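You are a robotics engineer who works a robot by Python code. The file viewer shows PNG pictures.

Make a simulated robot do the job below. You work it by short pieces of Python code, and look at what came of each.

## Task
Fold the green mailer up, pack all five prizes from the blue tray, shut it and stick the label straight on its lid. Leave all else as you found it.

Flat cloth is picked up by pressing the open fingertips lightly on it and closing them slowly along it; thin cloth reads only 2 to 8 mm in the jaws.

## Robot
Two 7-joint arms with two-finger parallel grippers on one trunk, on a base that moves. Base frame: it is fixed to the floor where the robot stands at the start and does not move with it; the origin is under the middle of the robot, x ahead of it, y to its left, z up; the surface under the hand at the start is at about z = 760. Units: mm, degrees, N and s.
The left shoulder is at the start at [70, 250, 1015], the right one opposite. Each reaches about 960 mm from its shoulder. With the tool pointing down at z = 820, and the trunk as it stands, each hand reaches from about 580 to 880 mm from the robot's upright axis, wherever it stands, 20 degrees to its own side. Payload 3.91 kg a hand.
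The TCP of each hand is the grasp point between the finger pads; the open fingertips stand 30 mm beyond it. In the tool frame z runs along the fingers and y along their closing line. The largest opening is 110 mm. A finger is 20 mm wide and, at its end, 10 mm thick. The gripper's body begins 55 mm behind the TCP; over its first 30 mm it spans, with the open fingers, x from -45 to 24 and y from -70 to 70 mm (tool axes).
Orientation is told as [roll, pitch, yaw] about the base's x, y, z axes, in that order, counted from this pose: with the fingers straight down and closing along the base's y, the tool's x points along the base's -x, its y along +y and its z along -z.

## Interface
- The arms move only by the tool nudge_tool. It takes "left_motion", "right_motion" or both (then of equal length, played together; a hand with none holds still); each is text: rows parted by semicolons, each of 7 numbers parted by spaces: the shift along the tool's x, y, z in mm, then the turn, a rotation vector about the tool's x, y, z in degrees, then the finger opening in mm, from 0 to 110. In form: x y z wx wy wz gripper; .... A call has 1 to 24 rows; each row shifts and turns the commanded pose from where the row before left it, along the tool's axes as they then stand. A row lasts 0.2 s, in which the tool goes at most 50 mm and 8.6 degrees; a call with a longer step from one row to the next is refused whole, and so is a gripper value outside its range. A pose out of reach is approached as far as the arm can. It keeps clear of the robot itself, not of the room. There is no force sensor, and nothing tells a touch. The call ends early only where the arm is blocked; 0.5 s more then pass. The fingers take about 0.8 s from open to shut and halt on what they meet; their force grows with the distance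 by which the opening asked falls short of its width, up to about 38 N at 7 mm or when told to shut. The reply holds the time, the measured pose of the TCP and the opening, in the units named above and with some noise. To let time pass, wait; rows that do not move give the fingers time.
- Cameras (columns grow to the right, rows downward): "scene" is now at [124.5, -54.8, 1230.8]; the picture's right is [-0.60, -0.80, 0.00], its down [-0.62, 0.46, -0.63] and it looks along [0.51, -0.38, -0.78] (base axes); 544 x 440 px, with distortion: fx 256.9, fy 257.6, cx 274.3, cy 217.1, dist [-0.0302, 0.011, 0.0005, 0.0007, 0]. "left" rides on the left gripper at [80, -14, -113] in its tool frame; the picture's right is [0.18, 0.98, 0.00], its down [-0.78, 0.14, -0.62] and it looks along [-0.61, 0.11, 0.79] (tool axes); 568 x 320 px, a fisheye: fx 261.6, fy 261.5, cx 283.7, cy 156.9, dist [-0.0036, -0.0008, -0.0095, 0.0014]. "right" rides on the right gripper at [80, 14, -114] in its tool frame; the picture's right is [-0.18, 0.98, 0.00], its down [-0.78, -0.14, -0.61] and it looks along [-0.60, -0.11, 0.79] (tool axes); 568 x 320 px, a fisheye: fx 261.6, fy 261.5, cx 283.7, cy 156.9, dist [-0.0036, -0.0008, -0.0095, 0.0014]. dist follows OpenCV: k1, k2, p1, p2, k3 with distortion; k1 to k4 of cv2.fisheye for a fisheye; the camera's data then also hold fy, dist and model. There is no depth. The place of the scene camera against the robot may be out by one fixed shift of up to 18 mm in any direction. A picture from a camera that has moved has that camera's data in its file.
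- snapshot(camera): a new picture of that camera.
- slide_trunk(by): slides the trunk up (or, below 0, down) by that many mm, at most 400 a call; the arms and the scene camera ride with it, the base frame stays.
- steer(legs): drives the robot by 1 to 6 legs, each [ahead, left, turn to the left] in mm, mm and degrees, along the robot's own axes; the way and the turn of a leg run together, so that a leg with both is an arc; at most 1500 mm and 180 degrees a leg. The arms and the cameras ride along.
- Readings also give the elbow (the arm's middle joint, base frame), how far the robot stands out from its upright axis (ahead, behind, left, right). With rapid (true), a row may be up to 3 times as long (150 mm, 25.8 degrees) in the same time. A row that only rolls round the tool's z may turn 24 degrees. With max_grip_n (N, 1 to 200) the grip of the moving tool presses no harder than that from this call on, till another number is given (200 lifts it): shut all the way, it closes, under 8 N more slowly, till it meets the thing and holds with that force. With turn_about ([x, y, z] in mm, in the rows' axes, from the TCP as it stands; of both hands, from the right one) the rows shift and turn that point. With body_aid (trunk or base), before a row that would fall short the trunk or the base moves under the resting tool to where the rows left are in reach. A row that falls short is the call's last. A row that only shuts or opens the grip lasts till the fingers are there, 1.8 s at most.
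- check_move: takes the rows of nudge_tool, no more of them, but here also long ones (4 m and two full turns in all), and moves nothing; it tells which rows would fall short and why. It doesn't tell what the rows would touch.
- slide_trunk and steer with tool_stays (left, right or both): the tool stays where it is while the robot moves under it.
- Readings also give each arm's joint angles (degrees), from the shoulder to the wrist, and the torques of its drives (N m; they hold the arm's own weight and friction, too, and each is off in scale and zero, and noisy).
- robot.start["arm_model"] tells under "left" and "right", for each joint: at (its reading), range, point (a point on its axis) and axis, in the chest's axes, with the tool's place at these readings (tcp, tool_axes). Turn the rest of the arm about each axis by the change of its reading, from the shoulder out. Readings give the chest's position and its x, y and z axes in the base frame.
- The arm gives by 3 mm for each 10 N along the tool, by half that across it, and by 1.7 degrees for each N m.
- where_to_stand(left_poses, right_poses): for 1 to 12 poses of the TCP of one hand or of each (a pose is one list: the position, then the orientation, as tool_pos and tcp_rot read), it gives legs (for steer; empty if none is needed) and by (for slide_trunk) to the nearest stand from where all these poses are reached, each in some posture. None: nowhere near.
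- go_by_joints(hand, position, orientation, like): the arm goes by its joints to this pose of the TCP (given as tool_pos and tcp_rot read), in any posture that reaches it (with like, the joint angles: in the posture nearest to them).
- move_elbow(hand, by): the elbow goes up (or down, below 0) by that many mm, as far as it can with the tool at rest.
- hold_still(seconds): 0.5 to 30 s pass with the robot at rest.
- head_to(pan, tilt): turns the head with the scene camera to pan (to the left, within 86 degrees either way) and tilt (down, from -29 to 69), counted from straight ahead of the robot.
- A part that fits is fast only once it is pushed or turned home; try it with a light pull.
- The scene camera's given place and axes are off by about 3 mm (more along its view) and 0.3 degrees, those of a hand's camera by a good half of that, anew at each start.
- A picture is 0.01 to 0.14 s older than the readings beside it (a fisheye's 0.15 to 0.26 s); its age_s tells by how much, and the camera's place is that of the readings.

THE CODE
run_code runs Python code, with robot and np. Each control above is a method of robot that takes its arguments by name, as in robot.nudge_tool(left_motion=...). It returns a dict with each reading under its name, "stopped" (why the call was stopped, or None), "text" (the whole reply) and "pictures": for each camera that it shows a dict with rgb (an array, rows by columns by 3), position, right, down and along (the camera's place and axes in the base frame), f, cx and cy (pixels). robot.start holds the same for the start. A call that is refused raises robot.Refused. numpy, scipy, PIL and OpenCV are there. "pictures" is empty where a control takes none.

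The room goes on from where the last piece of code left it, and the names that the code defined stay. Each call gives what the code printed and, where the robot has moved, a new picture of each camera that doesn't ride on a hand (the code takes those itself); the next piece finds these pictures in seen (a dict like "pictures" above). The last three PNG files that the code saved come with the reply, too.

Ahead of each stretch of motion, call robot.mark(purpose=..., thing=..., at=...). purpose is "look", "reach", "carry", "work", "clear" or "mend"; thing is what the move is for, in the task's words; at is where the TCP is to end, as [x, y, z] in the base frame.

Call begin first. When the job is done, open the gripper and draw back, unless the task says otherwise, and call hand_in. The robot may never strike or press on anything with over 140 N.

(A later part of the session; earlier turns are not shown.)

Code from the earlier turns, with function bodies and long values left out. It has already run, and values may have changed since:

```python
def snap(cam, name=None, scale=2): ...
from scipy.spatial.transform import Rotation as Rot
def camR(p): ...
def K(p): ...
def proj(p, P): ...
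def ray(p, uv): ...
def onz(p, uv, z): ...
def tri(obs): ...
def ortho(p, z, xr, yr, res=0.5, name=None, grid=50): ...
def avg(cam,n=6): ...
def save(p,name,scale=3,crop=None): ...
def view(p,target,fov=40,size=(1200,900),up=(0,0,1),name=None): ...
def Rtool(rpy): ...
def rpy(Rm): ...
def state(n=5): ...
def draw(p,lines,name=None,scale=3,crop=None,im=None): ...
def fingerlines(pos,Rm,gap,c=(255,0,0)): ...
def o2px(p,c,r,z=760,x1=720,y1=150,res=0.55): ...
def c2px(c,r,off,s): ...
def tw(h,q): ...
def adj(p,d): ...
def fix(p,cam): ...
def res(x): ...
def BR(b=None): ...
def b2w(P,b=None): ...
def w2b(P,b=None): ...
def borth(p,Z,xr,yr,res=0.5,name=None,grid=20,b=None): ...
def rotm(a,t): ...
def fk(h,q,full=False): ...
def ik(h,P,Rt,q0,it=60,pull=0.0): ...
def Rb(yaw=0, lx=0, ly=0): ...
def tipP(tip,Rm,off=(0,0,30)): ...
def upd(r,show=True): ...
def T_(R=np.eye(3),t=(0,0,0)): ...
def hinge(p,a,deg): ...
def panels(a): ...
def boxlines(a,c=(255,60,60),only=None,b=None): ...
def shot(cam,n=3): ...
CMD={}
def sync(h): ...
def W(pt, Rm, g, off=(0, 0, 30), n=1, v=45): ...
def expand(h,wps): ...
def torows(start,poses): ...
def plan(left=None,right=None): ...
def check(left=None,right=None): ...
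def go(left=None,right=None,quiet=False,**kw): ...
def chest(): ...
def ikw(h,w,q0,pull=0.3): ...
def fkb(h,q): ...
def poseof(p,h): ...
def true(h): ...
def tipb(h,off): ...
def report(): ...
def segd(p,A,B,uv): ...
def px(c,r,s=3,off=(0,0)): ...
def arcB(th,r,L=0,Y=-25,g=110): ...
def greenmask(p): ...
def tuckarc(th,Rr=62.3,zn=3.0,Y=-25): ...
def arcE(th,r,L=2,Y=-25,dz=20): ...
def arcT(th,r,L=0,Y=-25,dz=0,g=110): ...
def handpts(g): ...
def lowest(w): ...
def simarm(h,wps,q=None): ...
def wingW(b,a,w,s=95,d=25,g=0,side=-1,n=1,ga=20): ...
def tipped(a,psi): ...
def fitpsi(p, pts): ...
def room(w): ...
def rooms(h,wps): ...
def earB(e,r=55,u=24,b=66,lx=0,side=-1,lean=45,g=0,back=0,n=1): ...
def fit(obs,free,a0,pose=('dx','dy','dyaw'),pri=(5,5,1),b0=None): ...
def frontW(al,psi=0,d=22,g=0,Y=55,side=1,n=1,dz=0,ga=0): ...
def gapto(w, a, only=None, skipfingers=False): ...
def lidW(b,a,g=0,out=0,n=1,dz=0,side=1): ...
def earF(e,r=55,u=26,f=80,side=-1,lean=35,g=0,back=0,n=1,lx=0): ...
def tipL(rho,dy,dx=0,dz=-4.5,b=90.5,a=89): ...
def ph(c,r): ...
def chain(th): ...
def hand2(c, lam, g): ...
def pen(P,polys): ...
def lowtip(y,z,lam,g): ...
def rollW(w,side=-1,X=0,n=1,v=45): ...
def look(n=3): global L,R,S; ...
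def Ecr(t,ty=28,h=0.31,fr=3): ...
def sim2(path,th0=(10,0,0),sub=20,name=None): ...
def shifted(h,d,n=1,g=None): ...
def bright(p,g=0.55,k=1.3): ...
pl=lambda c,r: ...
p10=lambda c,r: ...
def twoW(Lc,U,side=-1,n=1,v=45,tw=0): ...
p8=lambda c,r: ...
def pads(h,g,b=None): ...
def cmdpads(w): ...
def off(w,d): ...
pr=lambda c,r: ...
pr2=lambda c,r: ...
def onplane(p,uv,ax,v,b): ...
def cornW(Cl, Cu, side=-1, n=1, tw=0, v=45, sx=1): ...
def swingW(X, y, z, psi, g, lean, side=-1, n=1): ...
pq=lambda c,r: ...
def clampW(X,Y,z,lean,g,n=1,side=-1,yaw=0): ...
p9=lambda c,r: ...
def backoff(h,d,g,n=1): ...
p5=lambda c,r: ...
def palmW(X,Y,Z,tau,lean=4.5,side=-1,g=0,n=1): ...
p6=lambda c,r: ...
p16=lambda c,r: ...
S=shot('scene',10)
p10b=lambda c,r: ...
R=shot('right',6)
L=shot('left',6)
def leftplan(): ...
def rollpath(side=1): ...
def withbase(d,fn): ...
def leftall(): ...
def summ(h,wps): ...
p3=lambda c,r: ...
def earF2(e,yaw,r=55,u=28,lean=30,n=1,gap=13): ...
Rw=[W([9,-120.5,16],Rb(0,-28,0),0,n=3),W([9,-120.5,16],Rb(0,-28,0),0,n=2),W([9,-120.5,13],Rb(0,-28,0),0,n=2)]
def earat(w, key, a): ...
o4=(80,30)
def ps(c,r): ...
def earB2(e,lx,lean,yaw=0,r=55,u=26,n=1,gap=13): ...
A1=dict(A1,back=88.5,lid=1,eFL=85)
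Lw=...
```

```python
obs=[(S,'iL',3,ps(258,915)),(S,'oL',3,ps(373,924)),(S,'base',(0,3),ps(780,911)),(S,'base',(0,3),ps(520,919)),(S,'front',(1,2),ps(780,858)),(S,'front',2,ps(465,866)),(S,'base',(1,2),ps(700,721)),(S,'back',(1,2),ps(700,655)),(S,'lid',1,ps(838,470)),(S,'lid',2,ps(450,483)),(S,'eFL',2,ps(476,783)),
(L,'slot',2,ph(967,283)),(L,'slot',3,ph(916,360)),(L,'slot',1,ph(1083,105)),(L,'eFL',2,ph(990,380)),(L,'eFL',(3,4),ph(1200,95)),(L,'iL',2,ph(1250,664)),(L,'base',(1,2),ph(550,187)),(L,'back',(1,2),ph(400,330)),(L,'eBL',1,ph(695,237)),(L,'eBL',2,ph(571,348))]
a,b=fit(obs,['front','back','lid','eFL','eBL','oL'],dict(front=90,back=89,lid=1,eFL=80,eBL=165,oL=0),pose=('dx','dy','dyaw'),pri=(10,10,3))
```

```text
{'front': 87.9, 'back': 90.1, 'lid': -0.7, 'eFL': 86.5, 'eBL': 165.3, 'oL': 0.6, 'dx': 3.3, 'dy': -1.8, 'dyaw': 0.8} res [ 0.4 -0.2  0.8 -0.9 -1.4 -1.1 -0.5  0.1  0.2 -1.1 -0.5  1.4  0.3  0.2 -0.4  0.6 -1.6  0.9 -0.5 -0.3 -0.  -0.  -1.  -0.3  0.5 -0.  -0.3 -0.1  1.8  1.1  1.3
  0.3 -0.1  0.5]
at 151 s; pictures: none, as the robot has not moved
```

```python
BOX=b
def tipped_w(w,rho,n=1):
    T=hinge((0,-124,-2),(1,0,0),rho); P=T[:3,:3]@w2b(w['P'])+T[:3,3]
    return dict(P=b2w(P),R=BR()@T[:3,:3]@BR().T@w['R'],g=w['g'],n=n)
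R0w=dict(CMD['right'],n=1)
Rw=[dict(R0w,n=4),tipped_w(R0w,13,n=5),tipped_w(R0w,13,n=4),dict(R0w,n=4)]
def up(cy,cz,lam,g):
    l=np.radians(lam); return (cy-(g/2+10)*np.cos(l),cz-(g/2+10)*np.sin(l),lam,g)
def two(lo,hi):
    d=np.subtract(hi,lo); return ((lo[0]+hi[0])/2,(lo[1]+hi[1])/2,np.degrees(np.arctan2(d[1],d[0])),np.linalg.norm(d))
pathL=[(-113,62,54,0),up(-73,104,56,20),up(-30,123,60,60),up(16,125,62,72),two((-4,50),(37.5,104)),two((-3,46),(47,82.5))]
Lw=[W([25,110,95],Rb(0,-14,36),0,n=2),W([5,185,120],Rb(0,-6,44),0,n=2),W([0,300,122],Rb(0,0,52),0,n=3),W([0,305,66],Rb(0,0,54),0,n=2),rollW((-140,50,54,0),1,n=2),rollW((-120,54,54,0),1,n=2),rollW(pathL[0],1,n=4)]+[rollW(w,1,n=2) for w in pathL[1:]]
check(Lw,Rw); summ('left',Lw); rooms('left',Lw)
E,n=plan(Lw,Rw); A1=dict(A1,front=88,back=90,lid=0,eFL=86,eBL=86)
for i,p in enumerate(E['left']):
    rho=np.degrees(Rot.from_matrix(E['right'][i]['R']@R0w['R'].T).magnitude()); T=hinge((0,-124,-2),(1,0,0),-rho)
    q=dict(P=b2w(T[:3,:3]@w2b(p['P'])+T[:3,3]),R=BR()@T[:3,:3]@BR().T@p['R'],g=p['g'])
    print(i,round(rho),w2b(p['P']+p['R']@[0,0,30]).round(0),round(p['g']),round(lowest(p)),gapto(q,A1,only=['front','back','eFL','eBL','lid','wL','tuck','iL','oL']))
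sim2(pathL+[two((-2.5,42),(44.5,59.3)),two((-2.5,35),(31.5,41))],th0=(36,3,3))
```

```text
27 rows: every row is in reach
  elbow Y 444.0 532.0 err 0.0 q min [  55.   51. -122.   94.   69.  -59.  -10.] max [ 96.  78. -78. 118. 145. -26.  80.] step [ 7.  7.  5.  6. 21.  7. 24.]
left 27 rows, least clearance {'table': 42, 'wall': 411, 'poster': 336, 'own': 214}
0 0 [39. 88. 59.] 0 51 {'back': 30, 'lid': 31, 'eFL': 34, 'eBL': 8, 'wL': 27}
1 0 [ 25. 110.  95.] 0 87 {'lid': 44, 'eFL': 38, 'eBL': 23, 'wL': 36}
2 0 [ 15. 148. 108.] 0 100 {}
3 0 [  5. 185. 120.] 0 112 {}
4 3 [  3. 223. 121.] 0 113 {}
5 5 [  2. 262. 121.] 0 114 {}
6 8 [ -0. 300. 122.] 0 114 {}
7 10 [ -0. 303.  94.] 0 86 {'iL': 42}
8 13 [ -0. 305.  66.] 0 58 {'iL': 39}
9 13 [ -0. 284.  58.] 0 50 {'iL': 28}
10 13 [ -0. 263.  50.] 0 42 {'iL': 17}
11 13 [  0. 253.  52.] 0 44 {'iL': 11}
12 13 [ -0. 243.  54.] 0 46 {'iL': 3}
13 10 [ -0. 241.  56.] 0 48 {'iL': 0}
14 7 [ -0. 240.  58.] 0 50 {'iL': 8}
15 3 [  0. 238.  60.] 0 52 {'iL': 31}
16 0 [ -0. 236.  62.] 0 54 {}
17 0 [ -0. 222.  75.] 10 62 {}
18 0 [ -0. 207.  87.] 20 71 {}
19 0 [ -0. 190.  88.] 40 62 {}
20 0 [ -0. 173.  88.] 60 54 {}
21 0 [ -0. 151.  86.] 66 49 {'eFL': 42, 'eBL': 42}
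22 0 [  0. 129.  84.] 72 44 {'eFL': 20, 'eBL': 20, 'oL': 44}
23 0 [  0. 117.  81.] 70 43 {'eFL': 11, 'eBL': 11, 'wL': 38, 'oL': 43}
24 0 [  0. 106.  77.] 68 42 {'eFL': 2, 'eBL': 2, 'wL': 34, 'oL': 42}
25 0 [  0. 104.  71.] 65 41 {'eFL': 2, 'eBL': 2, 'wL': 34, 'oL': 41}
26 0 [  0. 101.  64.] 62 40 {'eFL': 1, 'eBL': 1, 'wL': 34, 'oL': 40}
[-113.   62.   54.    0.] -> [25. 12. 10.] alpha 47 max outer 32 pen 0.0
[-84.  87.  56.  20.] -> [45. 14. 12.] alpha 71 max outer 45 pen 0.0
[-50.  88.  60.  60.] -> [63. 18. 15.] alpha 96 max outer 63 pen 0.0
[-6. 84. 62. 72.] -> [83. 20. 16.] alpha 119 max outer 83 pen 0.0
[17. 77. 52. 68.] -> [91. 28. 23.] alpha 143 max outer 91 pen 0.01
[22. 64. 36. 62.] -> [89. 52. 33.] alpha 174 max outer 92 pen 0.02
[21. 51. 20. 50.] -> [88. 63. 52.] alpha 203 max outer 89 pen 0.08
[14. 38. 10. 35.] -> [87. 78. 67.] alpha 232 max outer 88 pen 0.1
at 151 s; pictures: scene
```

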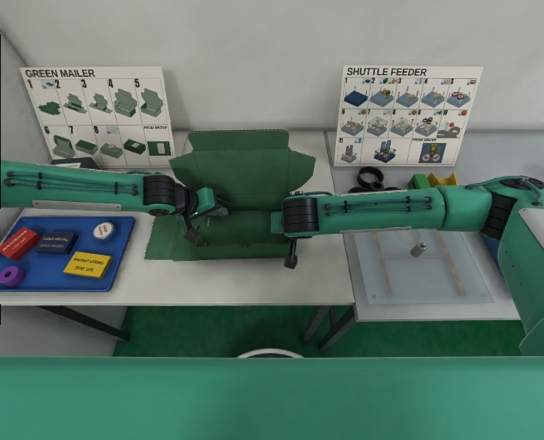

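```python
robot.mark(purpose='reach',thing='left side wall of the green mailer',at=Lw[3]['P'].round().tolist())
r=go(Lw[:4],Rw[:2]); look(4); save(S,'s.png',4,(80,30,400,310))
```

```text
t 153.5 rows 9
 left: tip [ -3.1 304.3  65.3] err [-3.2 -0.5 -1. ] [-0.6 -0.5 -0.1] rd [-3.2  2.7 -1.6] gap 0.1 q [  79.   76. -110.   94.  150.  -56.  -15.] tau [12.5  2.2  8.9  3.1  0.6 -0.2  0.1] elb [-311.  590.  374.]
 right: tip [   2.6 -120.4   19. ] err [-1.7  2.   5.1] [-0.3 -0.3  0.1] rd [-1.6  1.5  2.8] gap 9.2 q [ 64.  37. -94. 119.  34. -69.  93.] tau [14.3  1.   5.1  3.6  0.2  0.2  0. ] elb [-173. -524.  255.]
at 154 s; pictures: scene, l.png, r.png, s.png
```

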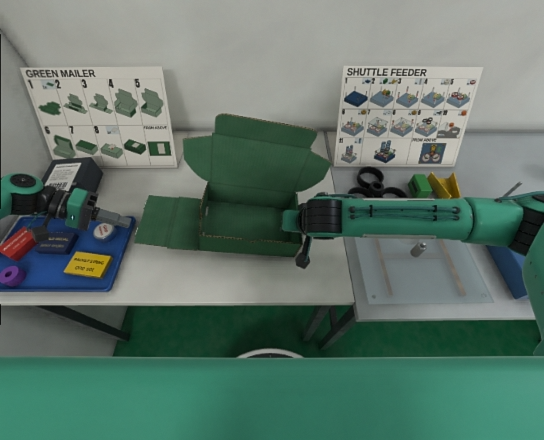

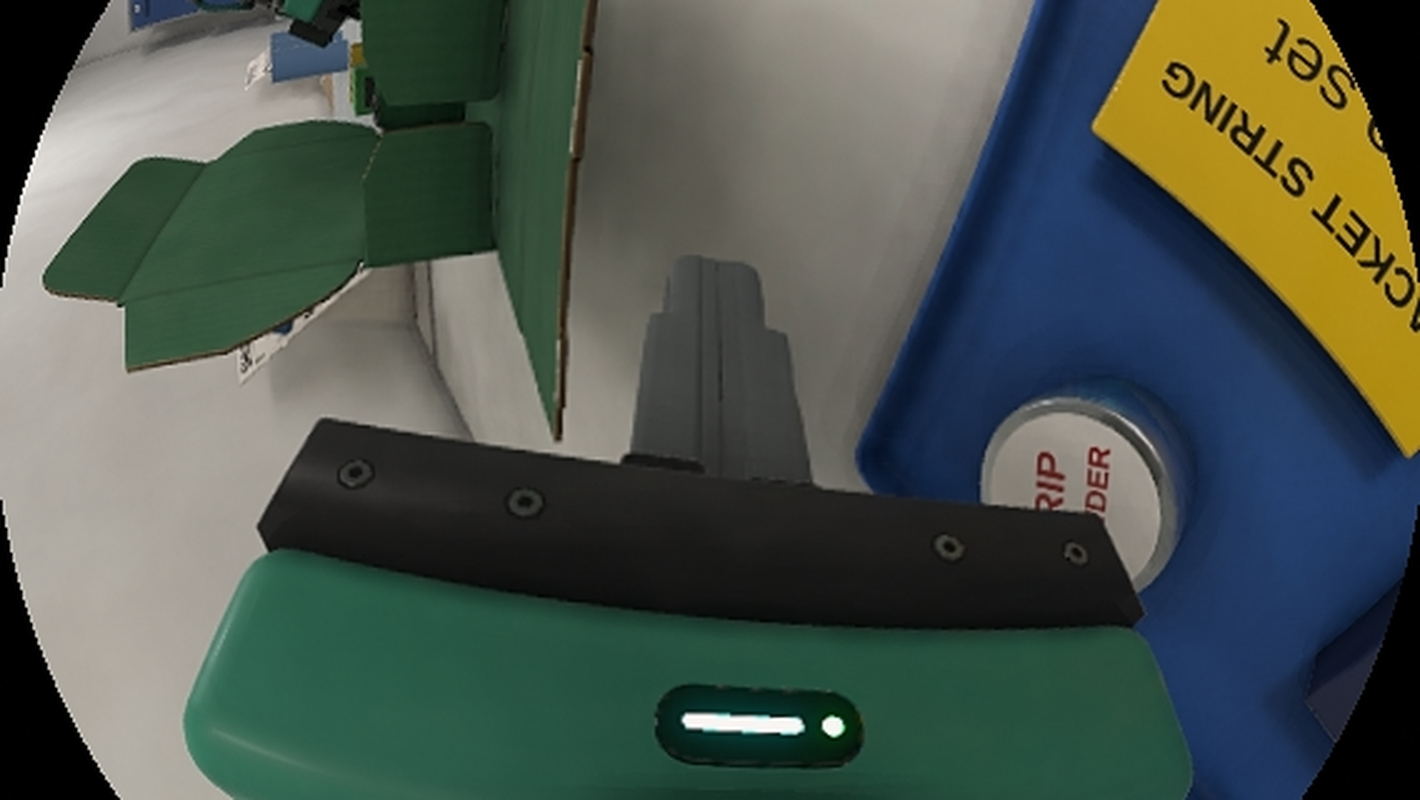

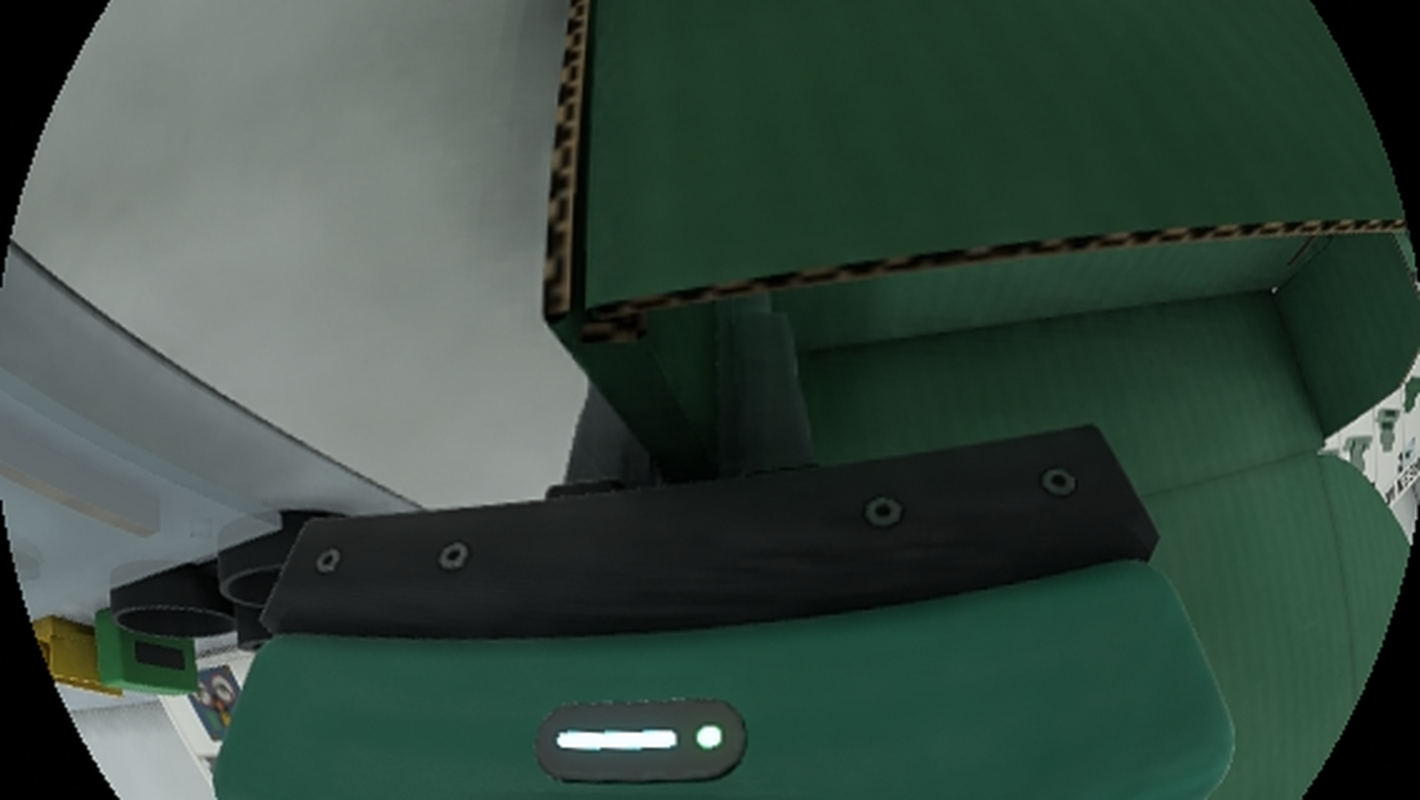

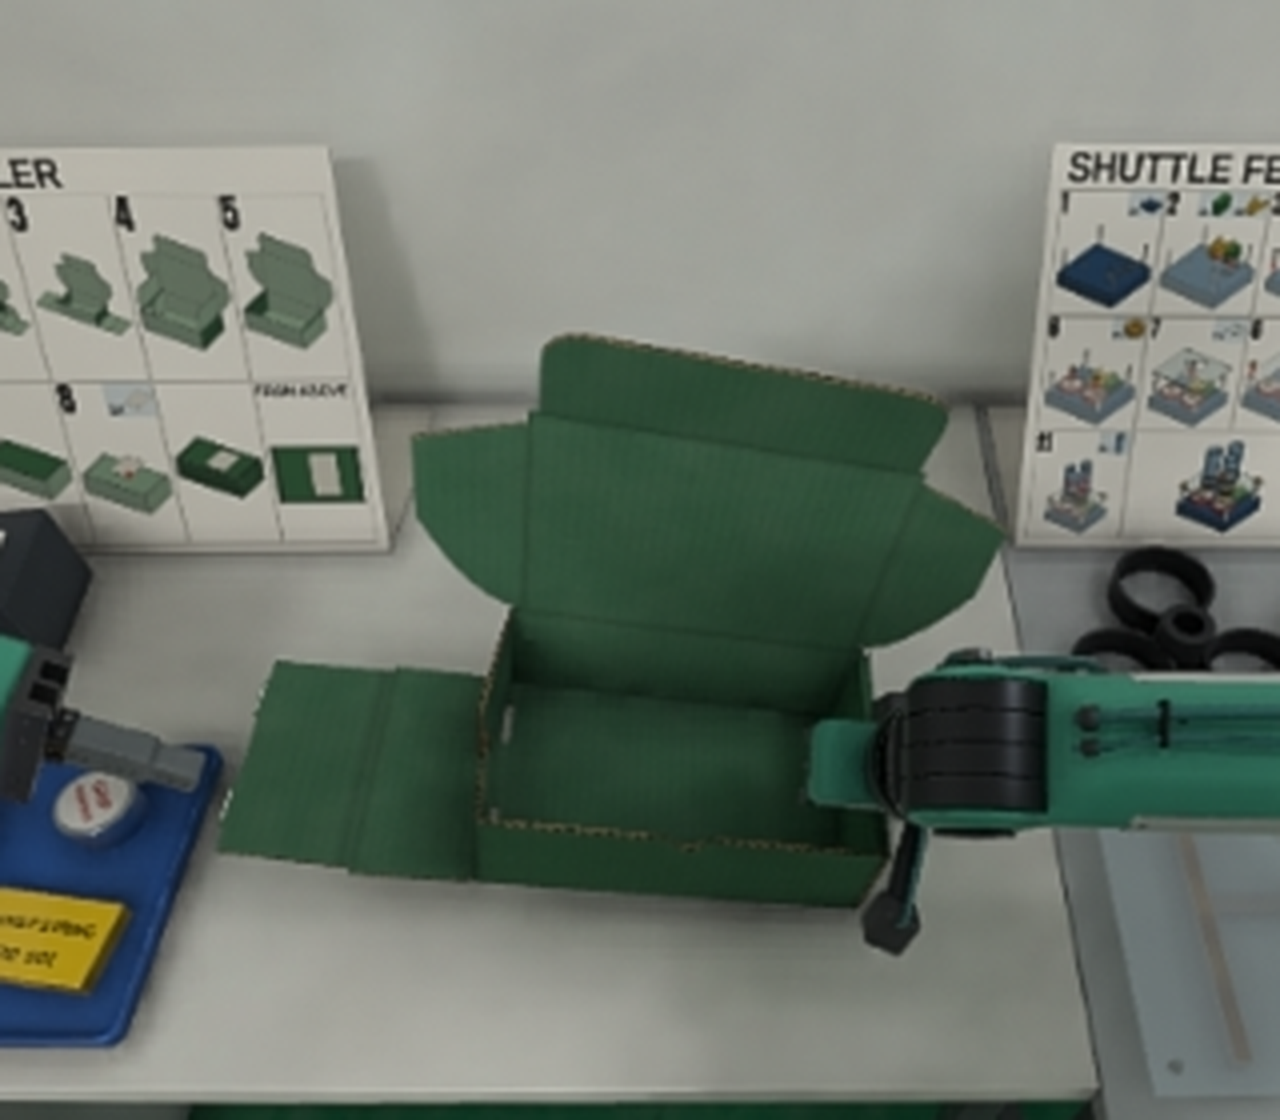

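```python
Lt=L; St=S
obs=[(S,'iL',2,ps(277,661)),(S,'iL',3,ps(219,850)),(S,'oL',3,ps(350,872)),(S,'oL',2,ps(398,667)),(S,'base',0,ps(860,908)),(S,'front',2,ps(478,820)),(S,'slot',3,ps(510,708)),(S,'slot',2,ps(506,742)),(S,'lid',1,ps(925,473)),(S,'lid',2,ps(529,411)),
(L,'iL',2,ph(558,438)),(L,'iL',(2,3),ph(572,220)),(L,'eBL',1,ph(491,124)),(L,'eBL',2,ph(380,133)),(L,'eFL',1,ph(496,98)),(L,'eFL',2,ph(386,105)),(L,'lid',2,ph(124,305)),(L,'wL',5,ph(127,370)),(L,'back',2,ph(364,266))]
a,b=fit(obs,['front','back','lid','eFL','eBL','oL','wL'],dict(front=88,back=90,lid=0,eFL=86,eBL=86,oL=0,wL=0),pose=('dx','dy','dyaw','dz','roll'),pri=(10,10,3,60,30))
print('edge',w2b(tri([(S,ps(277,661)),(L,ph(558,438))])[0]).round(1))
print('yellow corner',tri([(S,ps(126,904)),(L,ph(1093,130))]), w2b(tri([(S,ps(126,904)),(L,ph(1093,130))])[0]).round(1))
X_=tri([(S,ps(95,806)),(L,ph(1078,505))]); print('tin',w2b(X_[0]).round(1),X_[1])
```

```text
{'front': 88.7, 'back': 87.1, 'lid': 0.9, 'eFL': 79.5, 'eBL': 81.7, 'oL': 0.3, 'wL': -1.4, 'dx': -1.4, 'dy': -1.7, 'dyaw': -0.5, 'dz': 25.1, 'roll': 12.5} res [-0.1 -0.1 -0.5  0.   0.5 -0.2  0.  -0.2 -0.8 -0.4  0.5  0.7  0.2 -1.  -0.1 -0.1  0.4 -0.6  1.4 -1.   0.4  0.4  0.2  0.2 -0.6  0.5  0.5  0.8  0.3  0.4 -1.3
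 -2.3 -0.   0.3 -0.1  0.2  0.3]
edge [ 73.5 264.6  85.3]
yellow corner (array([371.51,  -9.85, 775.79]), [0.05064658670239809, 0.05064658670236871]) [-68.3 358.6  12.9]
tin [  5.5 398.9  21.4] [1.8979751551616422, 1.897975155161588]
at 154 s; pictures: none, as the robot has not moved
```

```python
look(100)
save(S,'s.png',4,(80,30,400,310))
print(pathL)
print(BOX)
print(A1)
```

```text
[(-113, 62, 54, 0), (np.float64(-84.18385806941494), np.float64(87.41924854889916), 56, 20), (np.float64(-50.0), np.float64(88.35898384862246), 60, 60), (np.float64(-5.595691888150981), np.float64(84.38441072848937), 62, 72), (16.75, 77.0, np.float64(52.45705514023531), np.float64(68.10469880999402)), (22.0, 64.25, np.float64(36.12944414324086), np.float64(61.90516941257814))]
{'o': array([ 428.02, -370.48,  762.84]), 'yaw': np.float64(-1.8722676030597019)}
{'front': 88, 'back': 90, 'lid': 0, 'tuck': 18, 'wR': 4, 'wL': 0, 'oR': 90, 'sR': 85, 'iR': 95, 'eFR': 90, 'eBR': 90, 'eFL': 86, 'eBL': 86}
at 154 s; pictures: l.png, r.png, s.png
```

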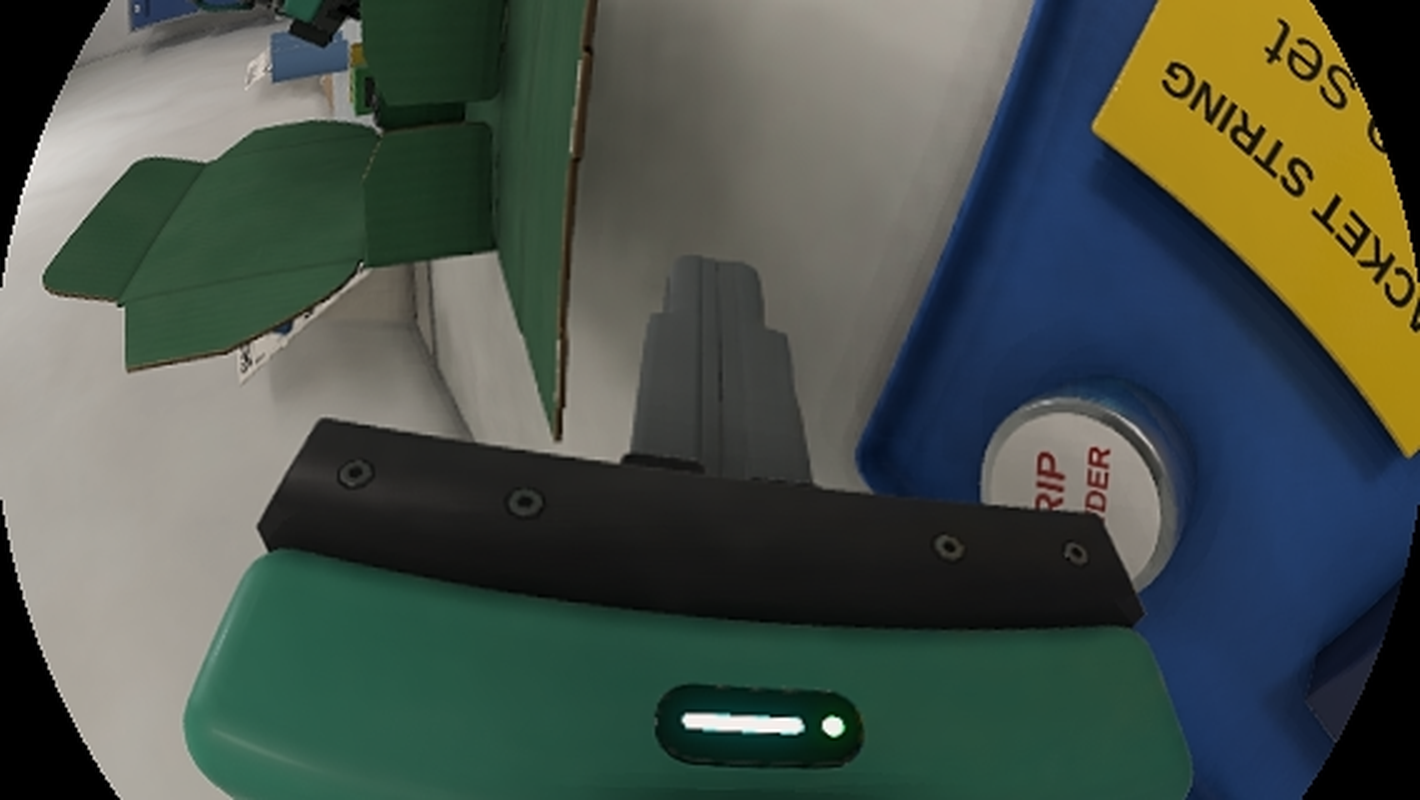

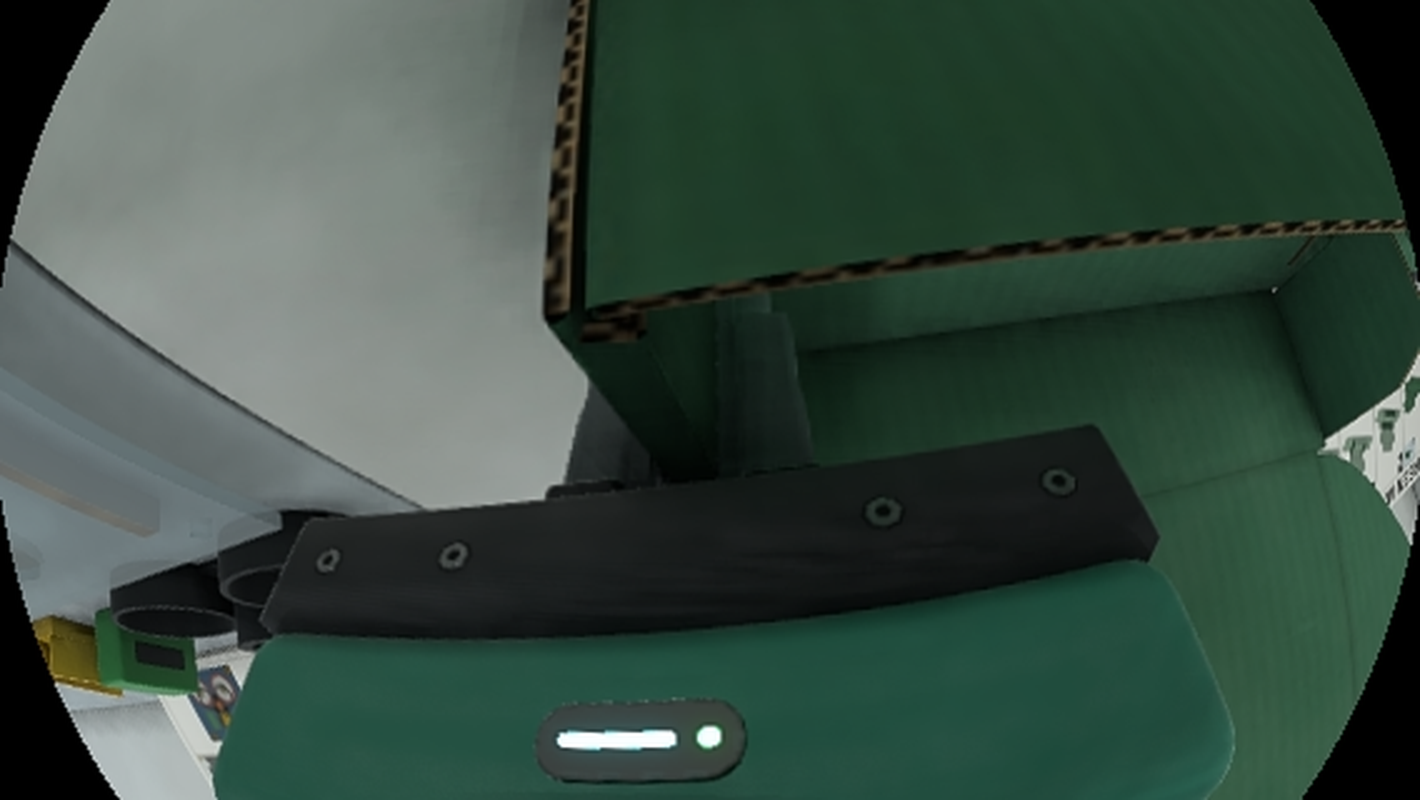

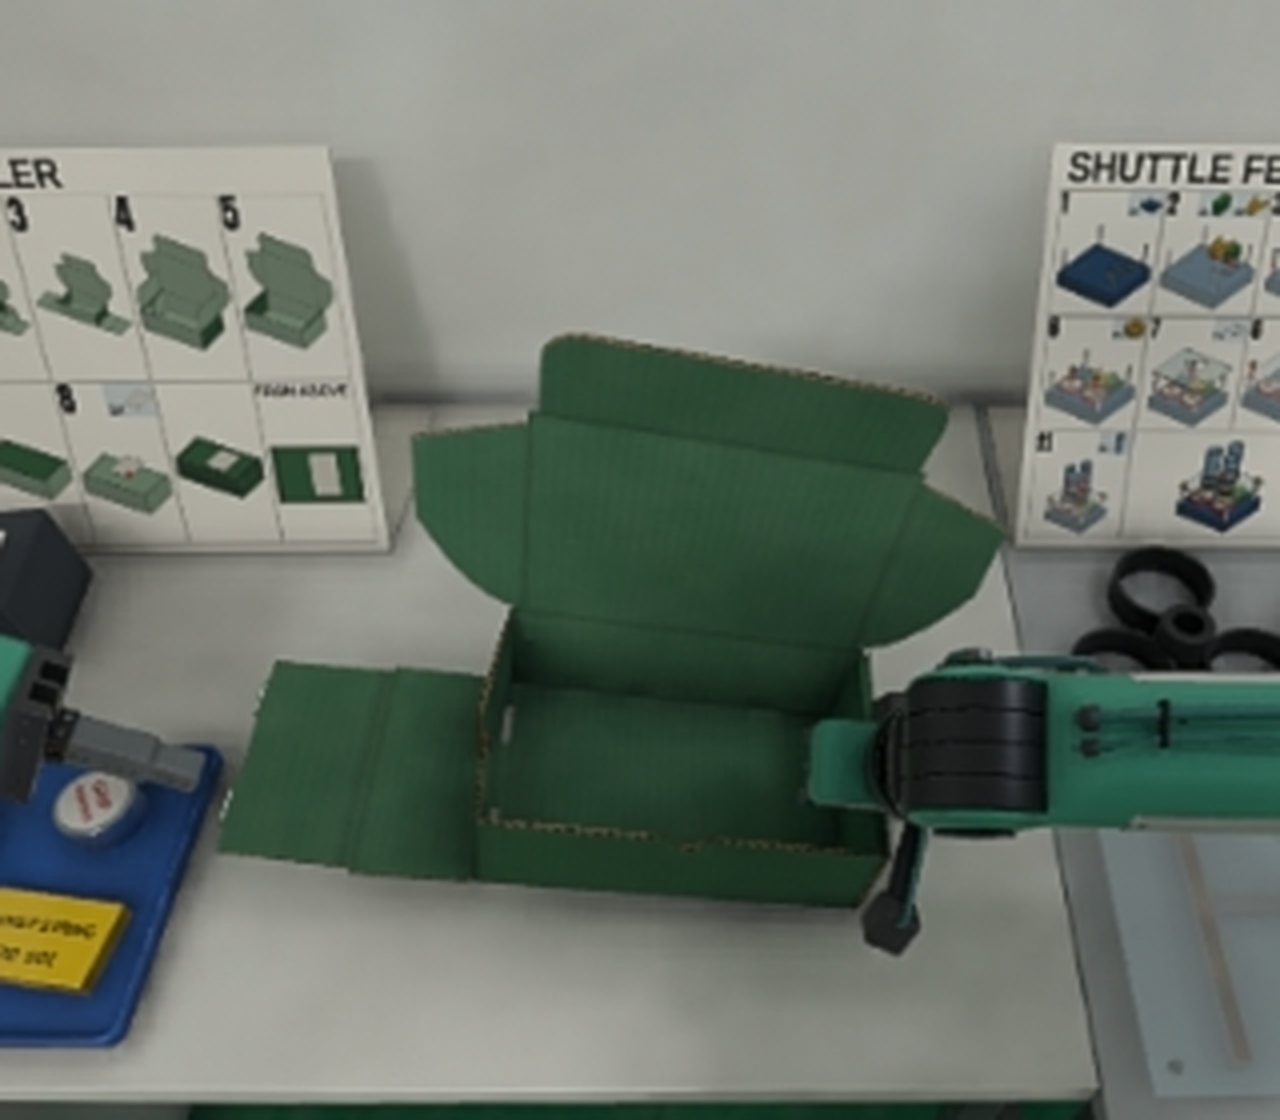

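```python
def showW(ws):
    for w in ws:
        Rm=BR().T@w['R']; print(' tip',w2b(w['P']+w['R']@[0,0,30]).round(1),'z',Rm[:,2].round(2),'x',Rm[:,0].round(2),'g',round(w['g'],1),'n',w['n'])
showW(Lw); print(); showW(Rw); print(); showW([R0w]); report()
```

```text
 tip [ 25. 110.  95.] z [ 0.24 -0.57 -0.78] x [-0.97 -0.14 -0.2 ] g 0.0 n 2
 tip [  5. 185. 120.] z [ 0.1  -0.69 -0.72] x [-0.99 -0.07 -0.08] g 0.0 n 2
 tip [ -0. 300. 122.] z [ 0.   -0.79 -0.62] x [-1. -0.  0.] g 0.0 n 3
 tip [ -0. 305.  66.] z [ 0.   -0.81 -0.59] x [-1. -0.  0.] g 0.0 n 2
 tip [ -0. 263.  50.] z [ 0.   -0.81 -0.59] x [-1. -0.  0.] g 0.0 n 2
 tip [ -0. 243.  54.] z [ 0.   -0.81 -0.59] x [-1. -0.  0.] g 0.0 n 2
 tip [ -0. 236.  62.] z [ 0.   -0.81 -0.59] x [-1. -0.  0.] g 0.0 n 4
 tip [ -0.  207.2  87.4] z [ 0.   -0.83 -0.56] x [-1. -0.  0.] g 20.0 n 2
 tip [ -0.  173.   88.4] z [-0.   -0.87 -0.5 ] x [-1. -0.  0.] g 60.0 n 2
 tip [  0.  128.6  84.4] z [ 0.   -0.88 -0.47] x [-1. -0.  0.] g 72.0 n 2
 tip [  0.  106.3  77. ] z [ 0.   -0.79 -0.61] x [-1. -0.  0.] g 68.1 n 2
 tip [  0.  101.   64.3] z [ 0.   -0.59 -0.81] x [-1. -0.  0.] g 61.9 n 2

 tip [   4.1 -118.8   13. ] z [ 0.47 -0.01 -0.88] x [-0.88  0.01 -0.47] g 0.0 n 4
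 tip [   4.1 -122.3   13.8] z [ 0.47  0.19 -0.86] x [-0.88  0.12 -0.45] g 0.0 n 5
 tip [   4.1 -122.3   13.8] z [ 0.47  0.19 -0.86] x [-0.88  0.12 -0.45] g 0.0 n 4
 tip [   4.1 -118.8   13. ] z [ 0.47 -0.01 -0.88] x [-0.88  0.01 -0.47] g 0.0 n 4

 tip [   4.1 -118.8   13. ] z [ 0.47 -0.01 -0.88] x [-0.88  0.01 -0.47] g 0.0 n 1
 left: tip [ -3.1 304.3  65.3] err [-3.2 -0.5 -1. ] [-0.6 -0.5 -0.1] rd [-3.2  2.7 -1.6] gap 0.1 q [  79.   76. -110.   94.  150.  -56.  -15.] tau [12.5  2.2  8.9  3.1  0.6 -0.2  0.1] elb [-311.  590.  374.]
 right: tip [   2.6 -120.4   19. ] err [-1.7  2.   5.1] [-0.3 -0.3  0.1] rd [-1.6  1.5  2.8] gap 9.2 q [ 64.  37. -94. 119.  34. -69.  93.] tau [14.3  1.   5.1  3.6  0.2  0.2  0. ] elb [-173. -524.  255.]
at 154 s; pictures: none, as the robot has not moved
```

```python
LwA=Lw[4:9]; RwA=Rw[2:]
robot.mark(purpose='work',thing='left side wall of the green mailer',at=list(map(float,LwA[-1]['P'])))
r=go(left=LwA,right=RwA)
look(3); save(S,'s.png',4,(80,30,400,310))
```

```text
t 156.3 rows 12
 left: tip [ -4.4 171.3  89.5] err [-4.5 -1.6  1. ] [-0.3 -0.3  0.3] rd [-4.2  2.  -0.6] gap 60.1 q [  76.   69. -106.  104.  151.  -42.   -8.] tau [15.6  3.5  9.4  4.2  0.6 -0.2 -0. ] elb [-267.  570.  357.]
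 right: tip [   2.3 -117.    17.6] err [-1.9  1.6  4.6] [ 0.2 -0.1  0.1] rd [-2.   2.3  4. ] gap 9.2 q [ 66.  30. -97. 116.  35. -83.  91.] tau [15.9  0.4  5.4  1.9  0.1  0.2 -0. ] elb [-139. -481.  261.]
at 156 s; pictures: scene, l.png, r.png, s.png
```

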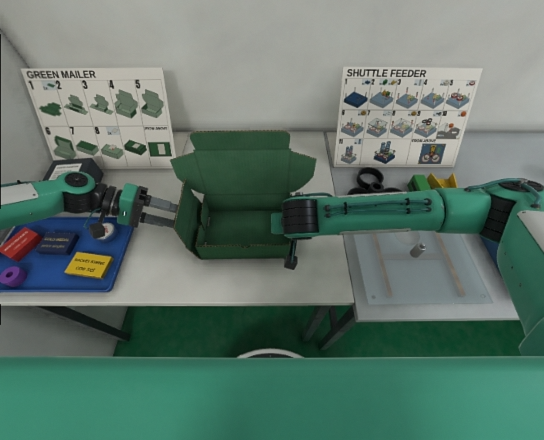

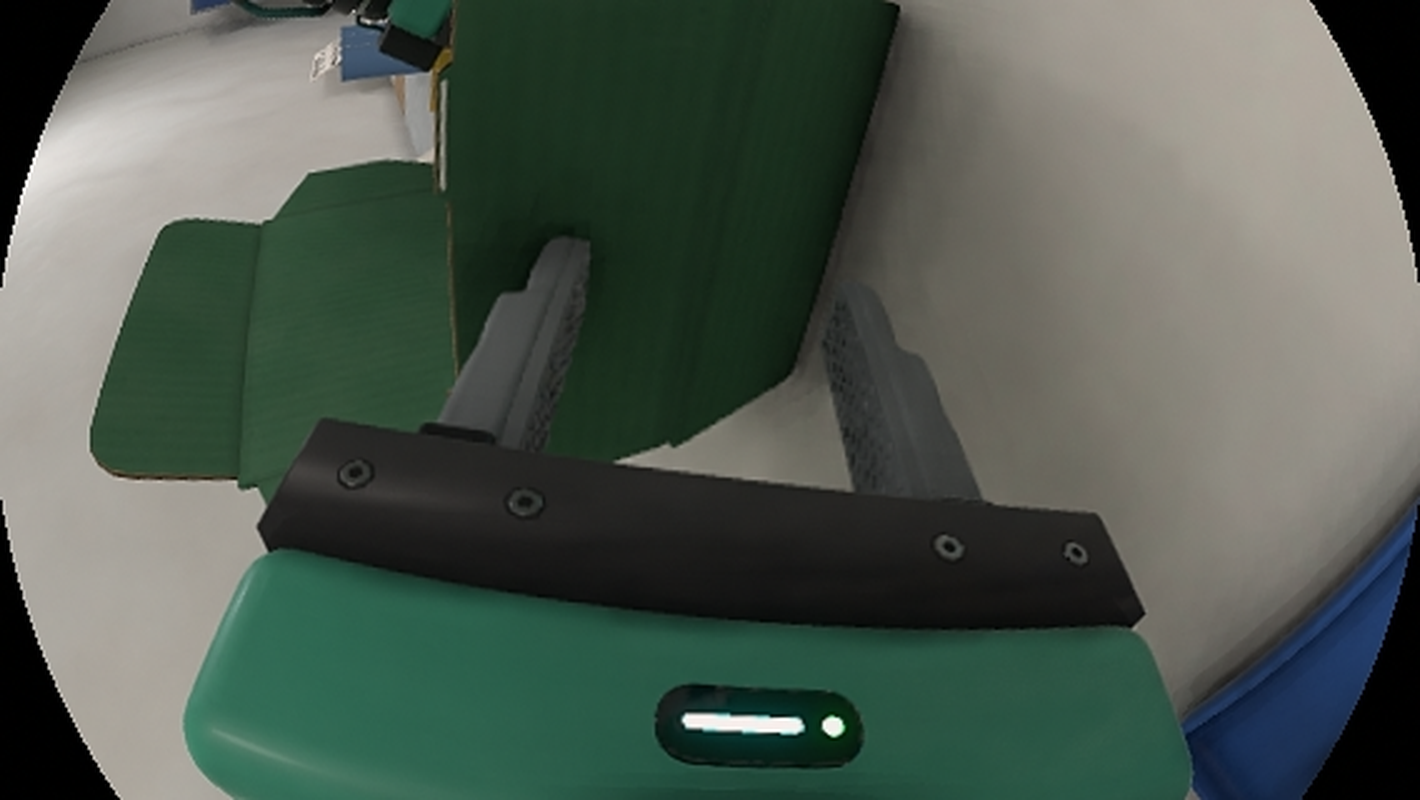

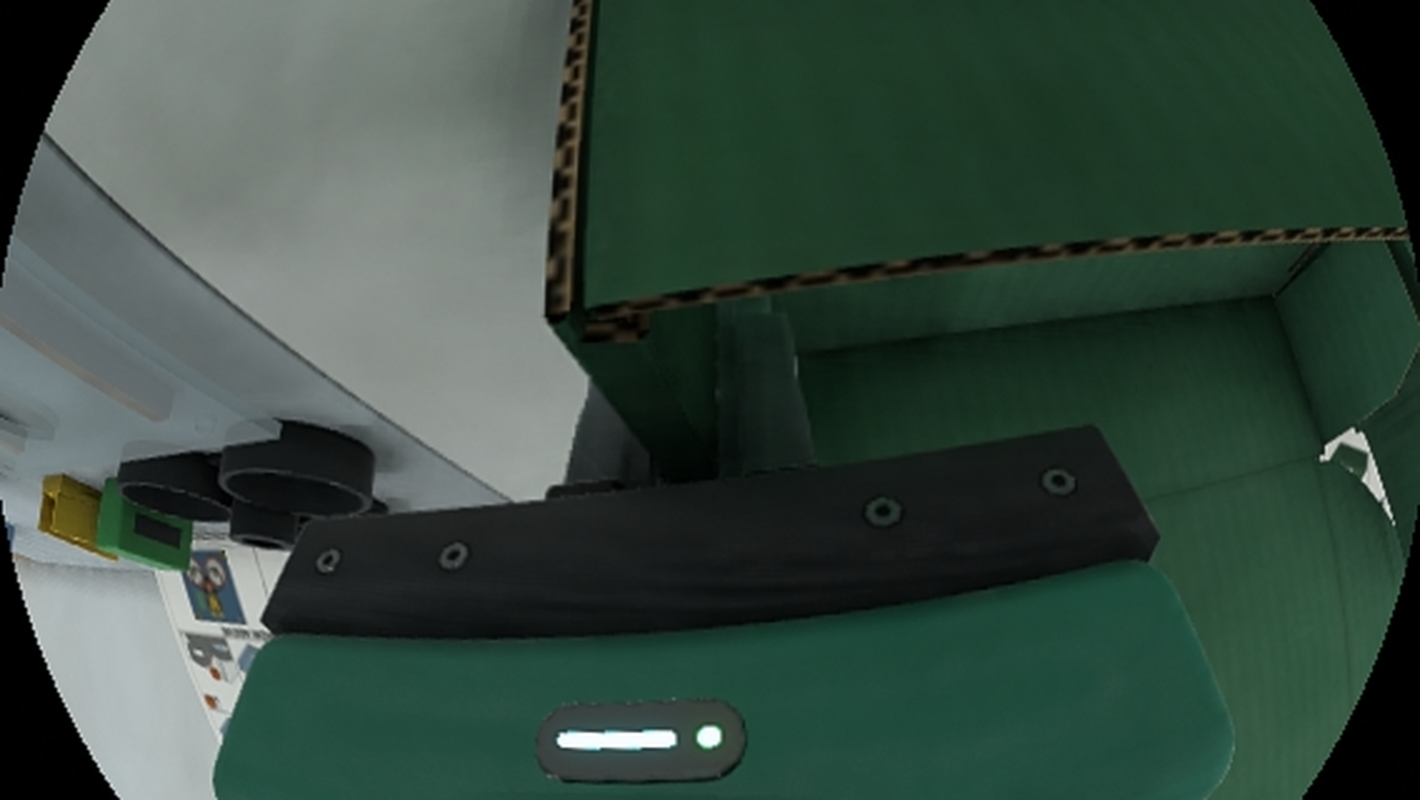

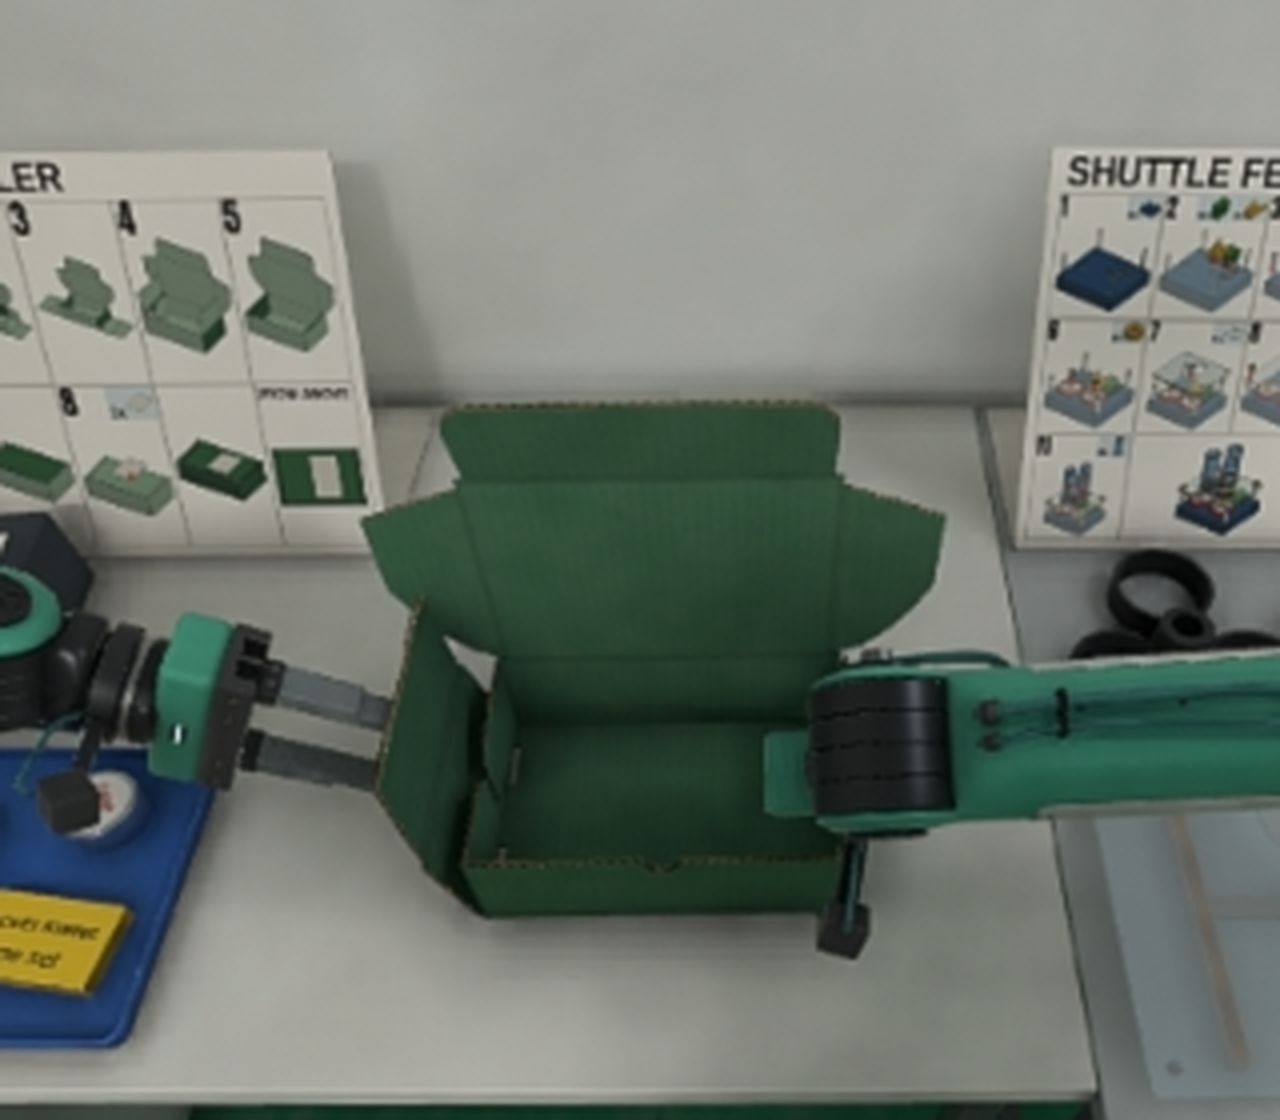

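```python
obs=[(S,'front',2,ps(470,862)),(S,'front',3,ps(483,914)),(S,'front',(1,2),ps(780,861)),(S,'front',(0,3),ps(780,912)),
(S,'lid',2,ps(457,482)),(S,'lid',1,ps(843,480)),(S,'lid',3,ps(497,657)),(S,'wL',5,ps(363,520)),(S,'wR',5,ps(945,516)),
(S,'iL',2,ps(420,597)),(S,'iL',3,ps(376,795)),(S,'oL',3,ps(427,875)),
(L,'oL',1,ph(795,372)),(L,'oL',2,ph(675,446)),(L,'oL',0,ph(898,6)),(L,'iL',(2,3),ph(452,290)),(L,'lid',2,ph(240,487)),(L,'lid',1,ph(263,223))]
a0=dict(A1,oL=60,sL=10,iL=10)
a,b=fit(obs,['front','back','lid','wL','wR','oL','sL','iL'],a0,pose=('dx','dy','dyaw','dz','roll'),pri=(5,5,1,2,2))
P=panels(a); print(P['wL'].round(1)); print(P['iL'].round(1)); print(P['oL'].round(1))
draw(bright(S,0.8,1.15),boxlines(a,b=b),'a.png',4,(120,110,340,290)); draw(bright(L,0.7,1.2),boxlines(a,b=b),'b.png',3)
save(bright(R,0.6,1.3),'c.png',6,(400,50,568,260))
```

```text
{'front': 90.1, 'back': 87.6, 'lid': 0.9, 'wL': -2.1, 'wR': 4.8, 'oL': 72.4, 'sL': 6.3, 'iL': 6.8, 'dx': -1.9, 'dy': 0.5, 'dyaw': -0.2, 'dz': 1.1, 'roll': 0.3} res [-0.8  1.   2.3  1.1 -1.1 -0.6 -0.4 -0.8  0.6 -2.2  2.8  0.3 -0.7 -0.2  0.9 -0.1 -0.2 -0.5  0.2 -0.8 -0.3 -1.1 -0.4  1.5  0.4 -0.6  2.4 -0.7 -0.2 -0.8 -0.7
  0.5 -0.1]
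[[ 82.1 112.   76.9]
 [ 82.5 122.   77.9]
 [ 83.5 141.   88.9]
 [ 84.8 160.  110.9]
 [ 86.2 176.  140.9]
 [ 87.7 176.  197.8]
 [ 86.  112.  220.9]]
[[-76.  146.6  77.4]
 [ 76.  146.6  77.4]
 [ 73.  152.1 147.2]
 [-73.  152.1 147.2]]
[[-80.  123.    0. ]
 [ 80.  123.    0. ]
 [ 80.  145.1  69.6]
 [-80.  145.1  69.6]]
at 156 s; pictures: a.png, b.png, c.png
```

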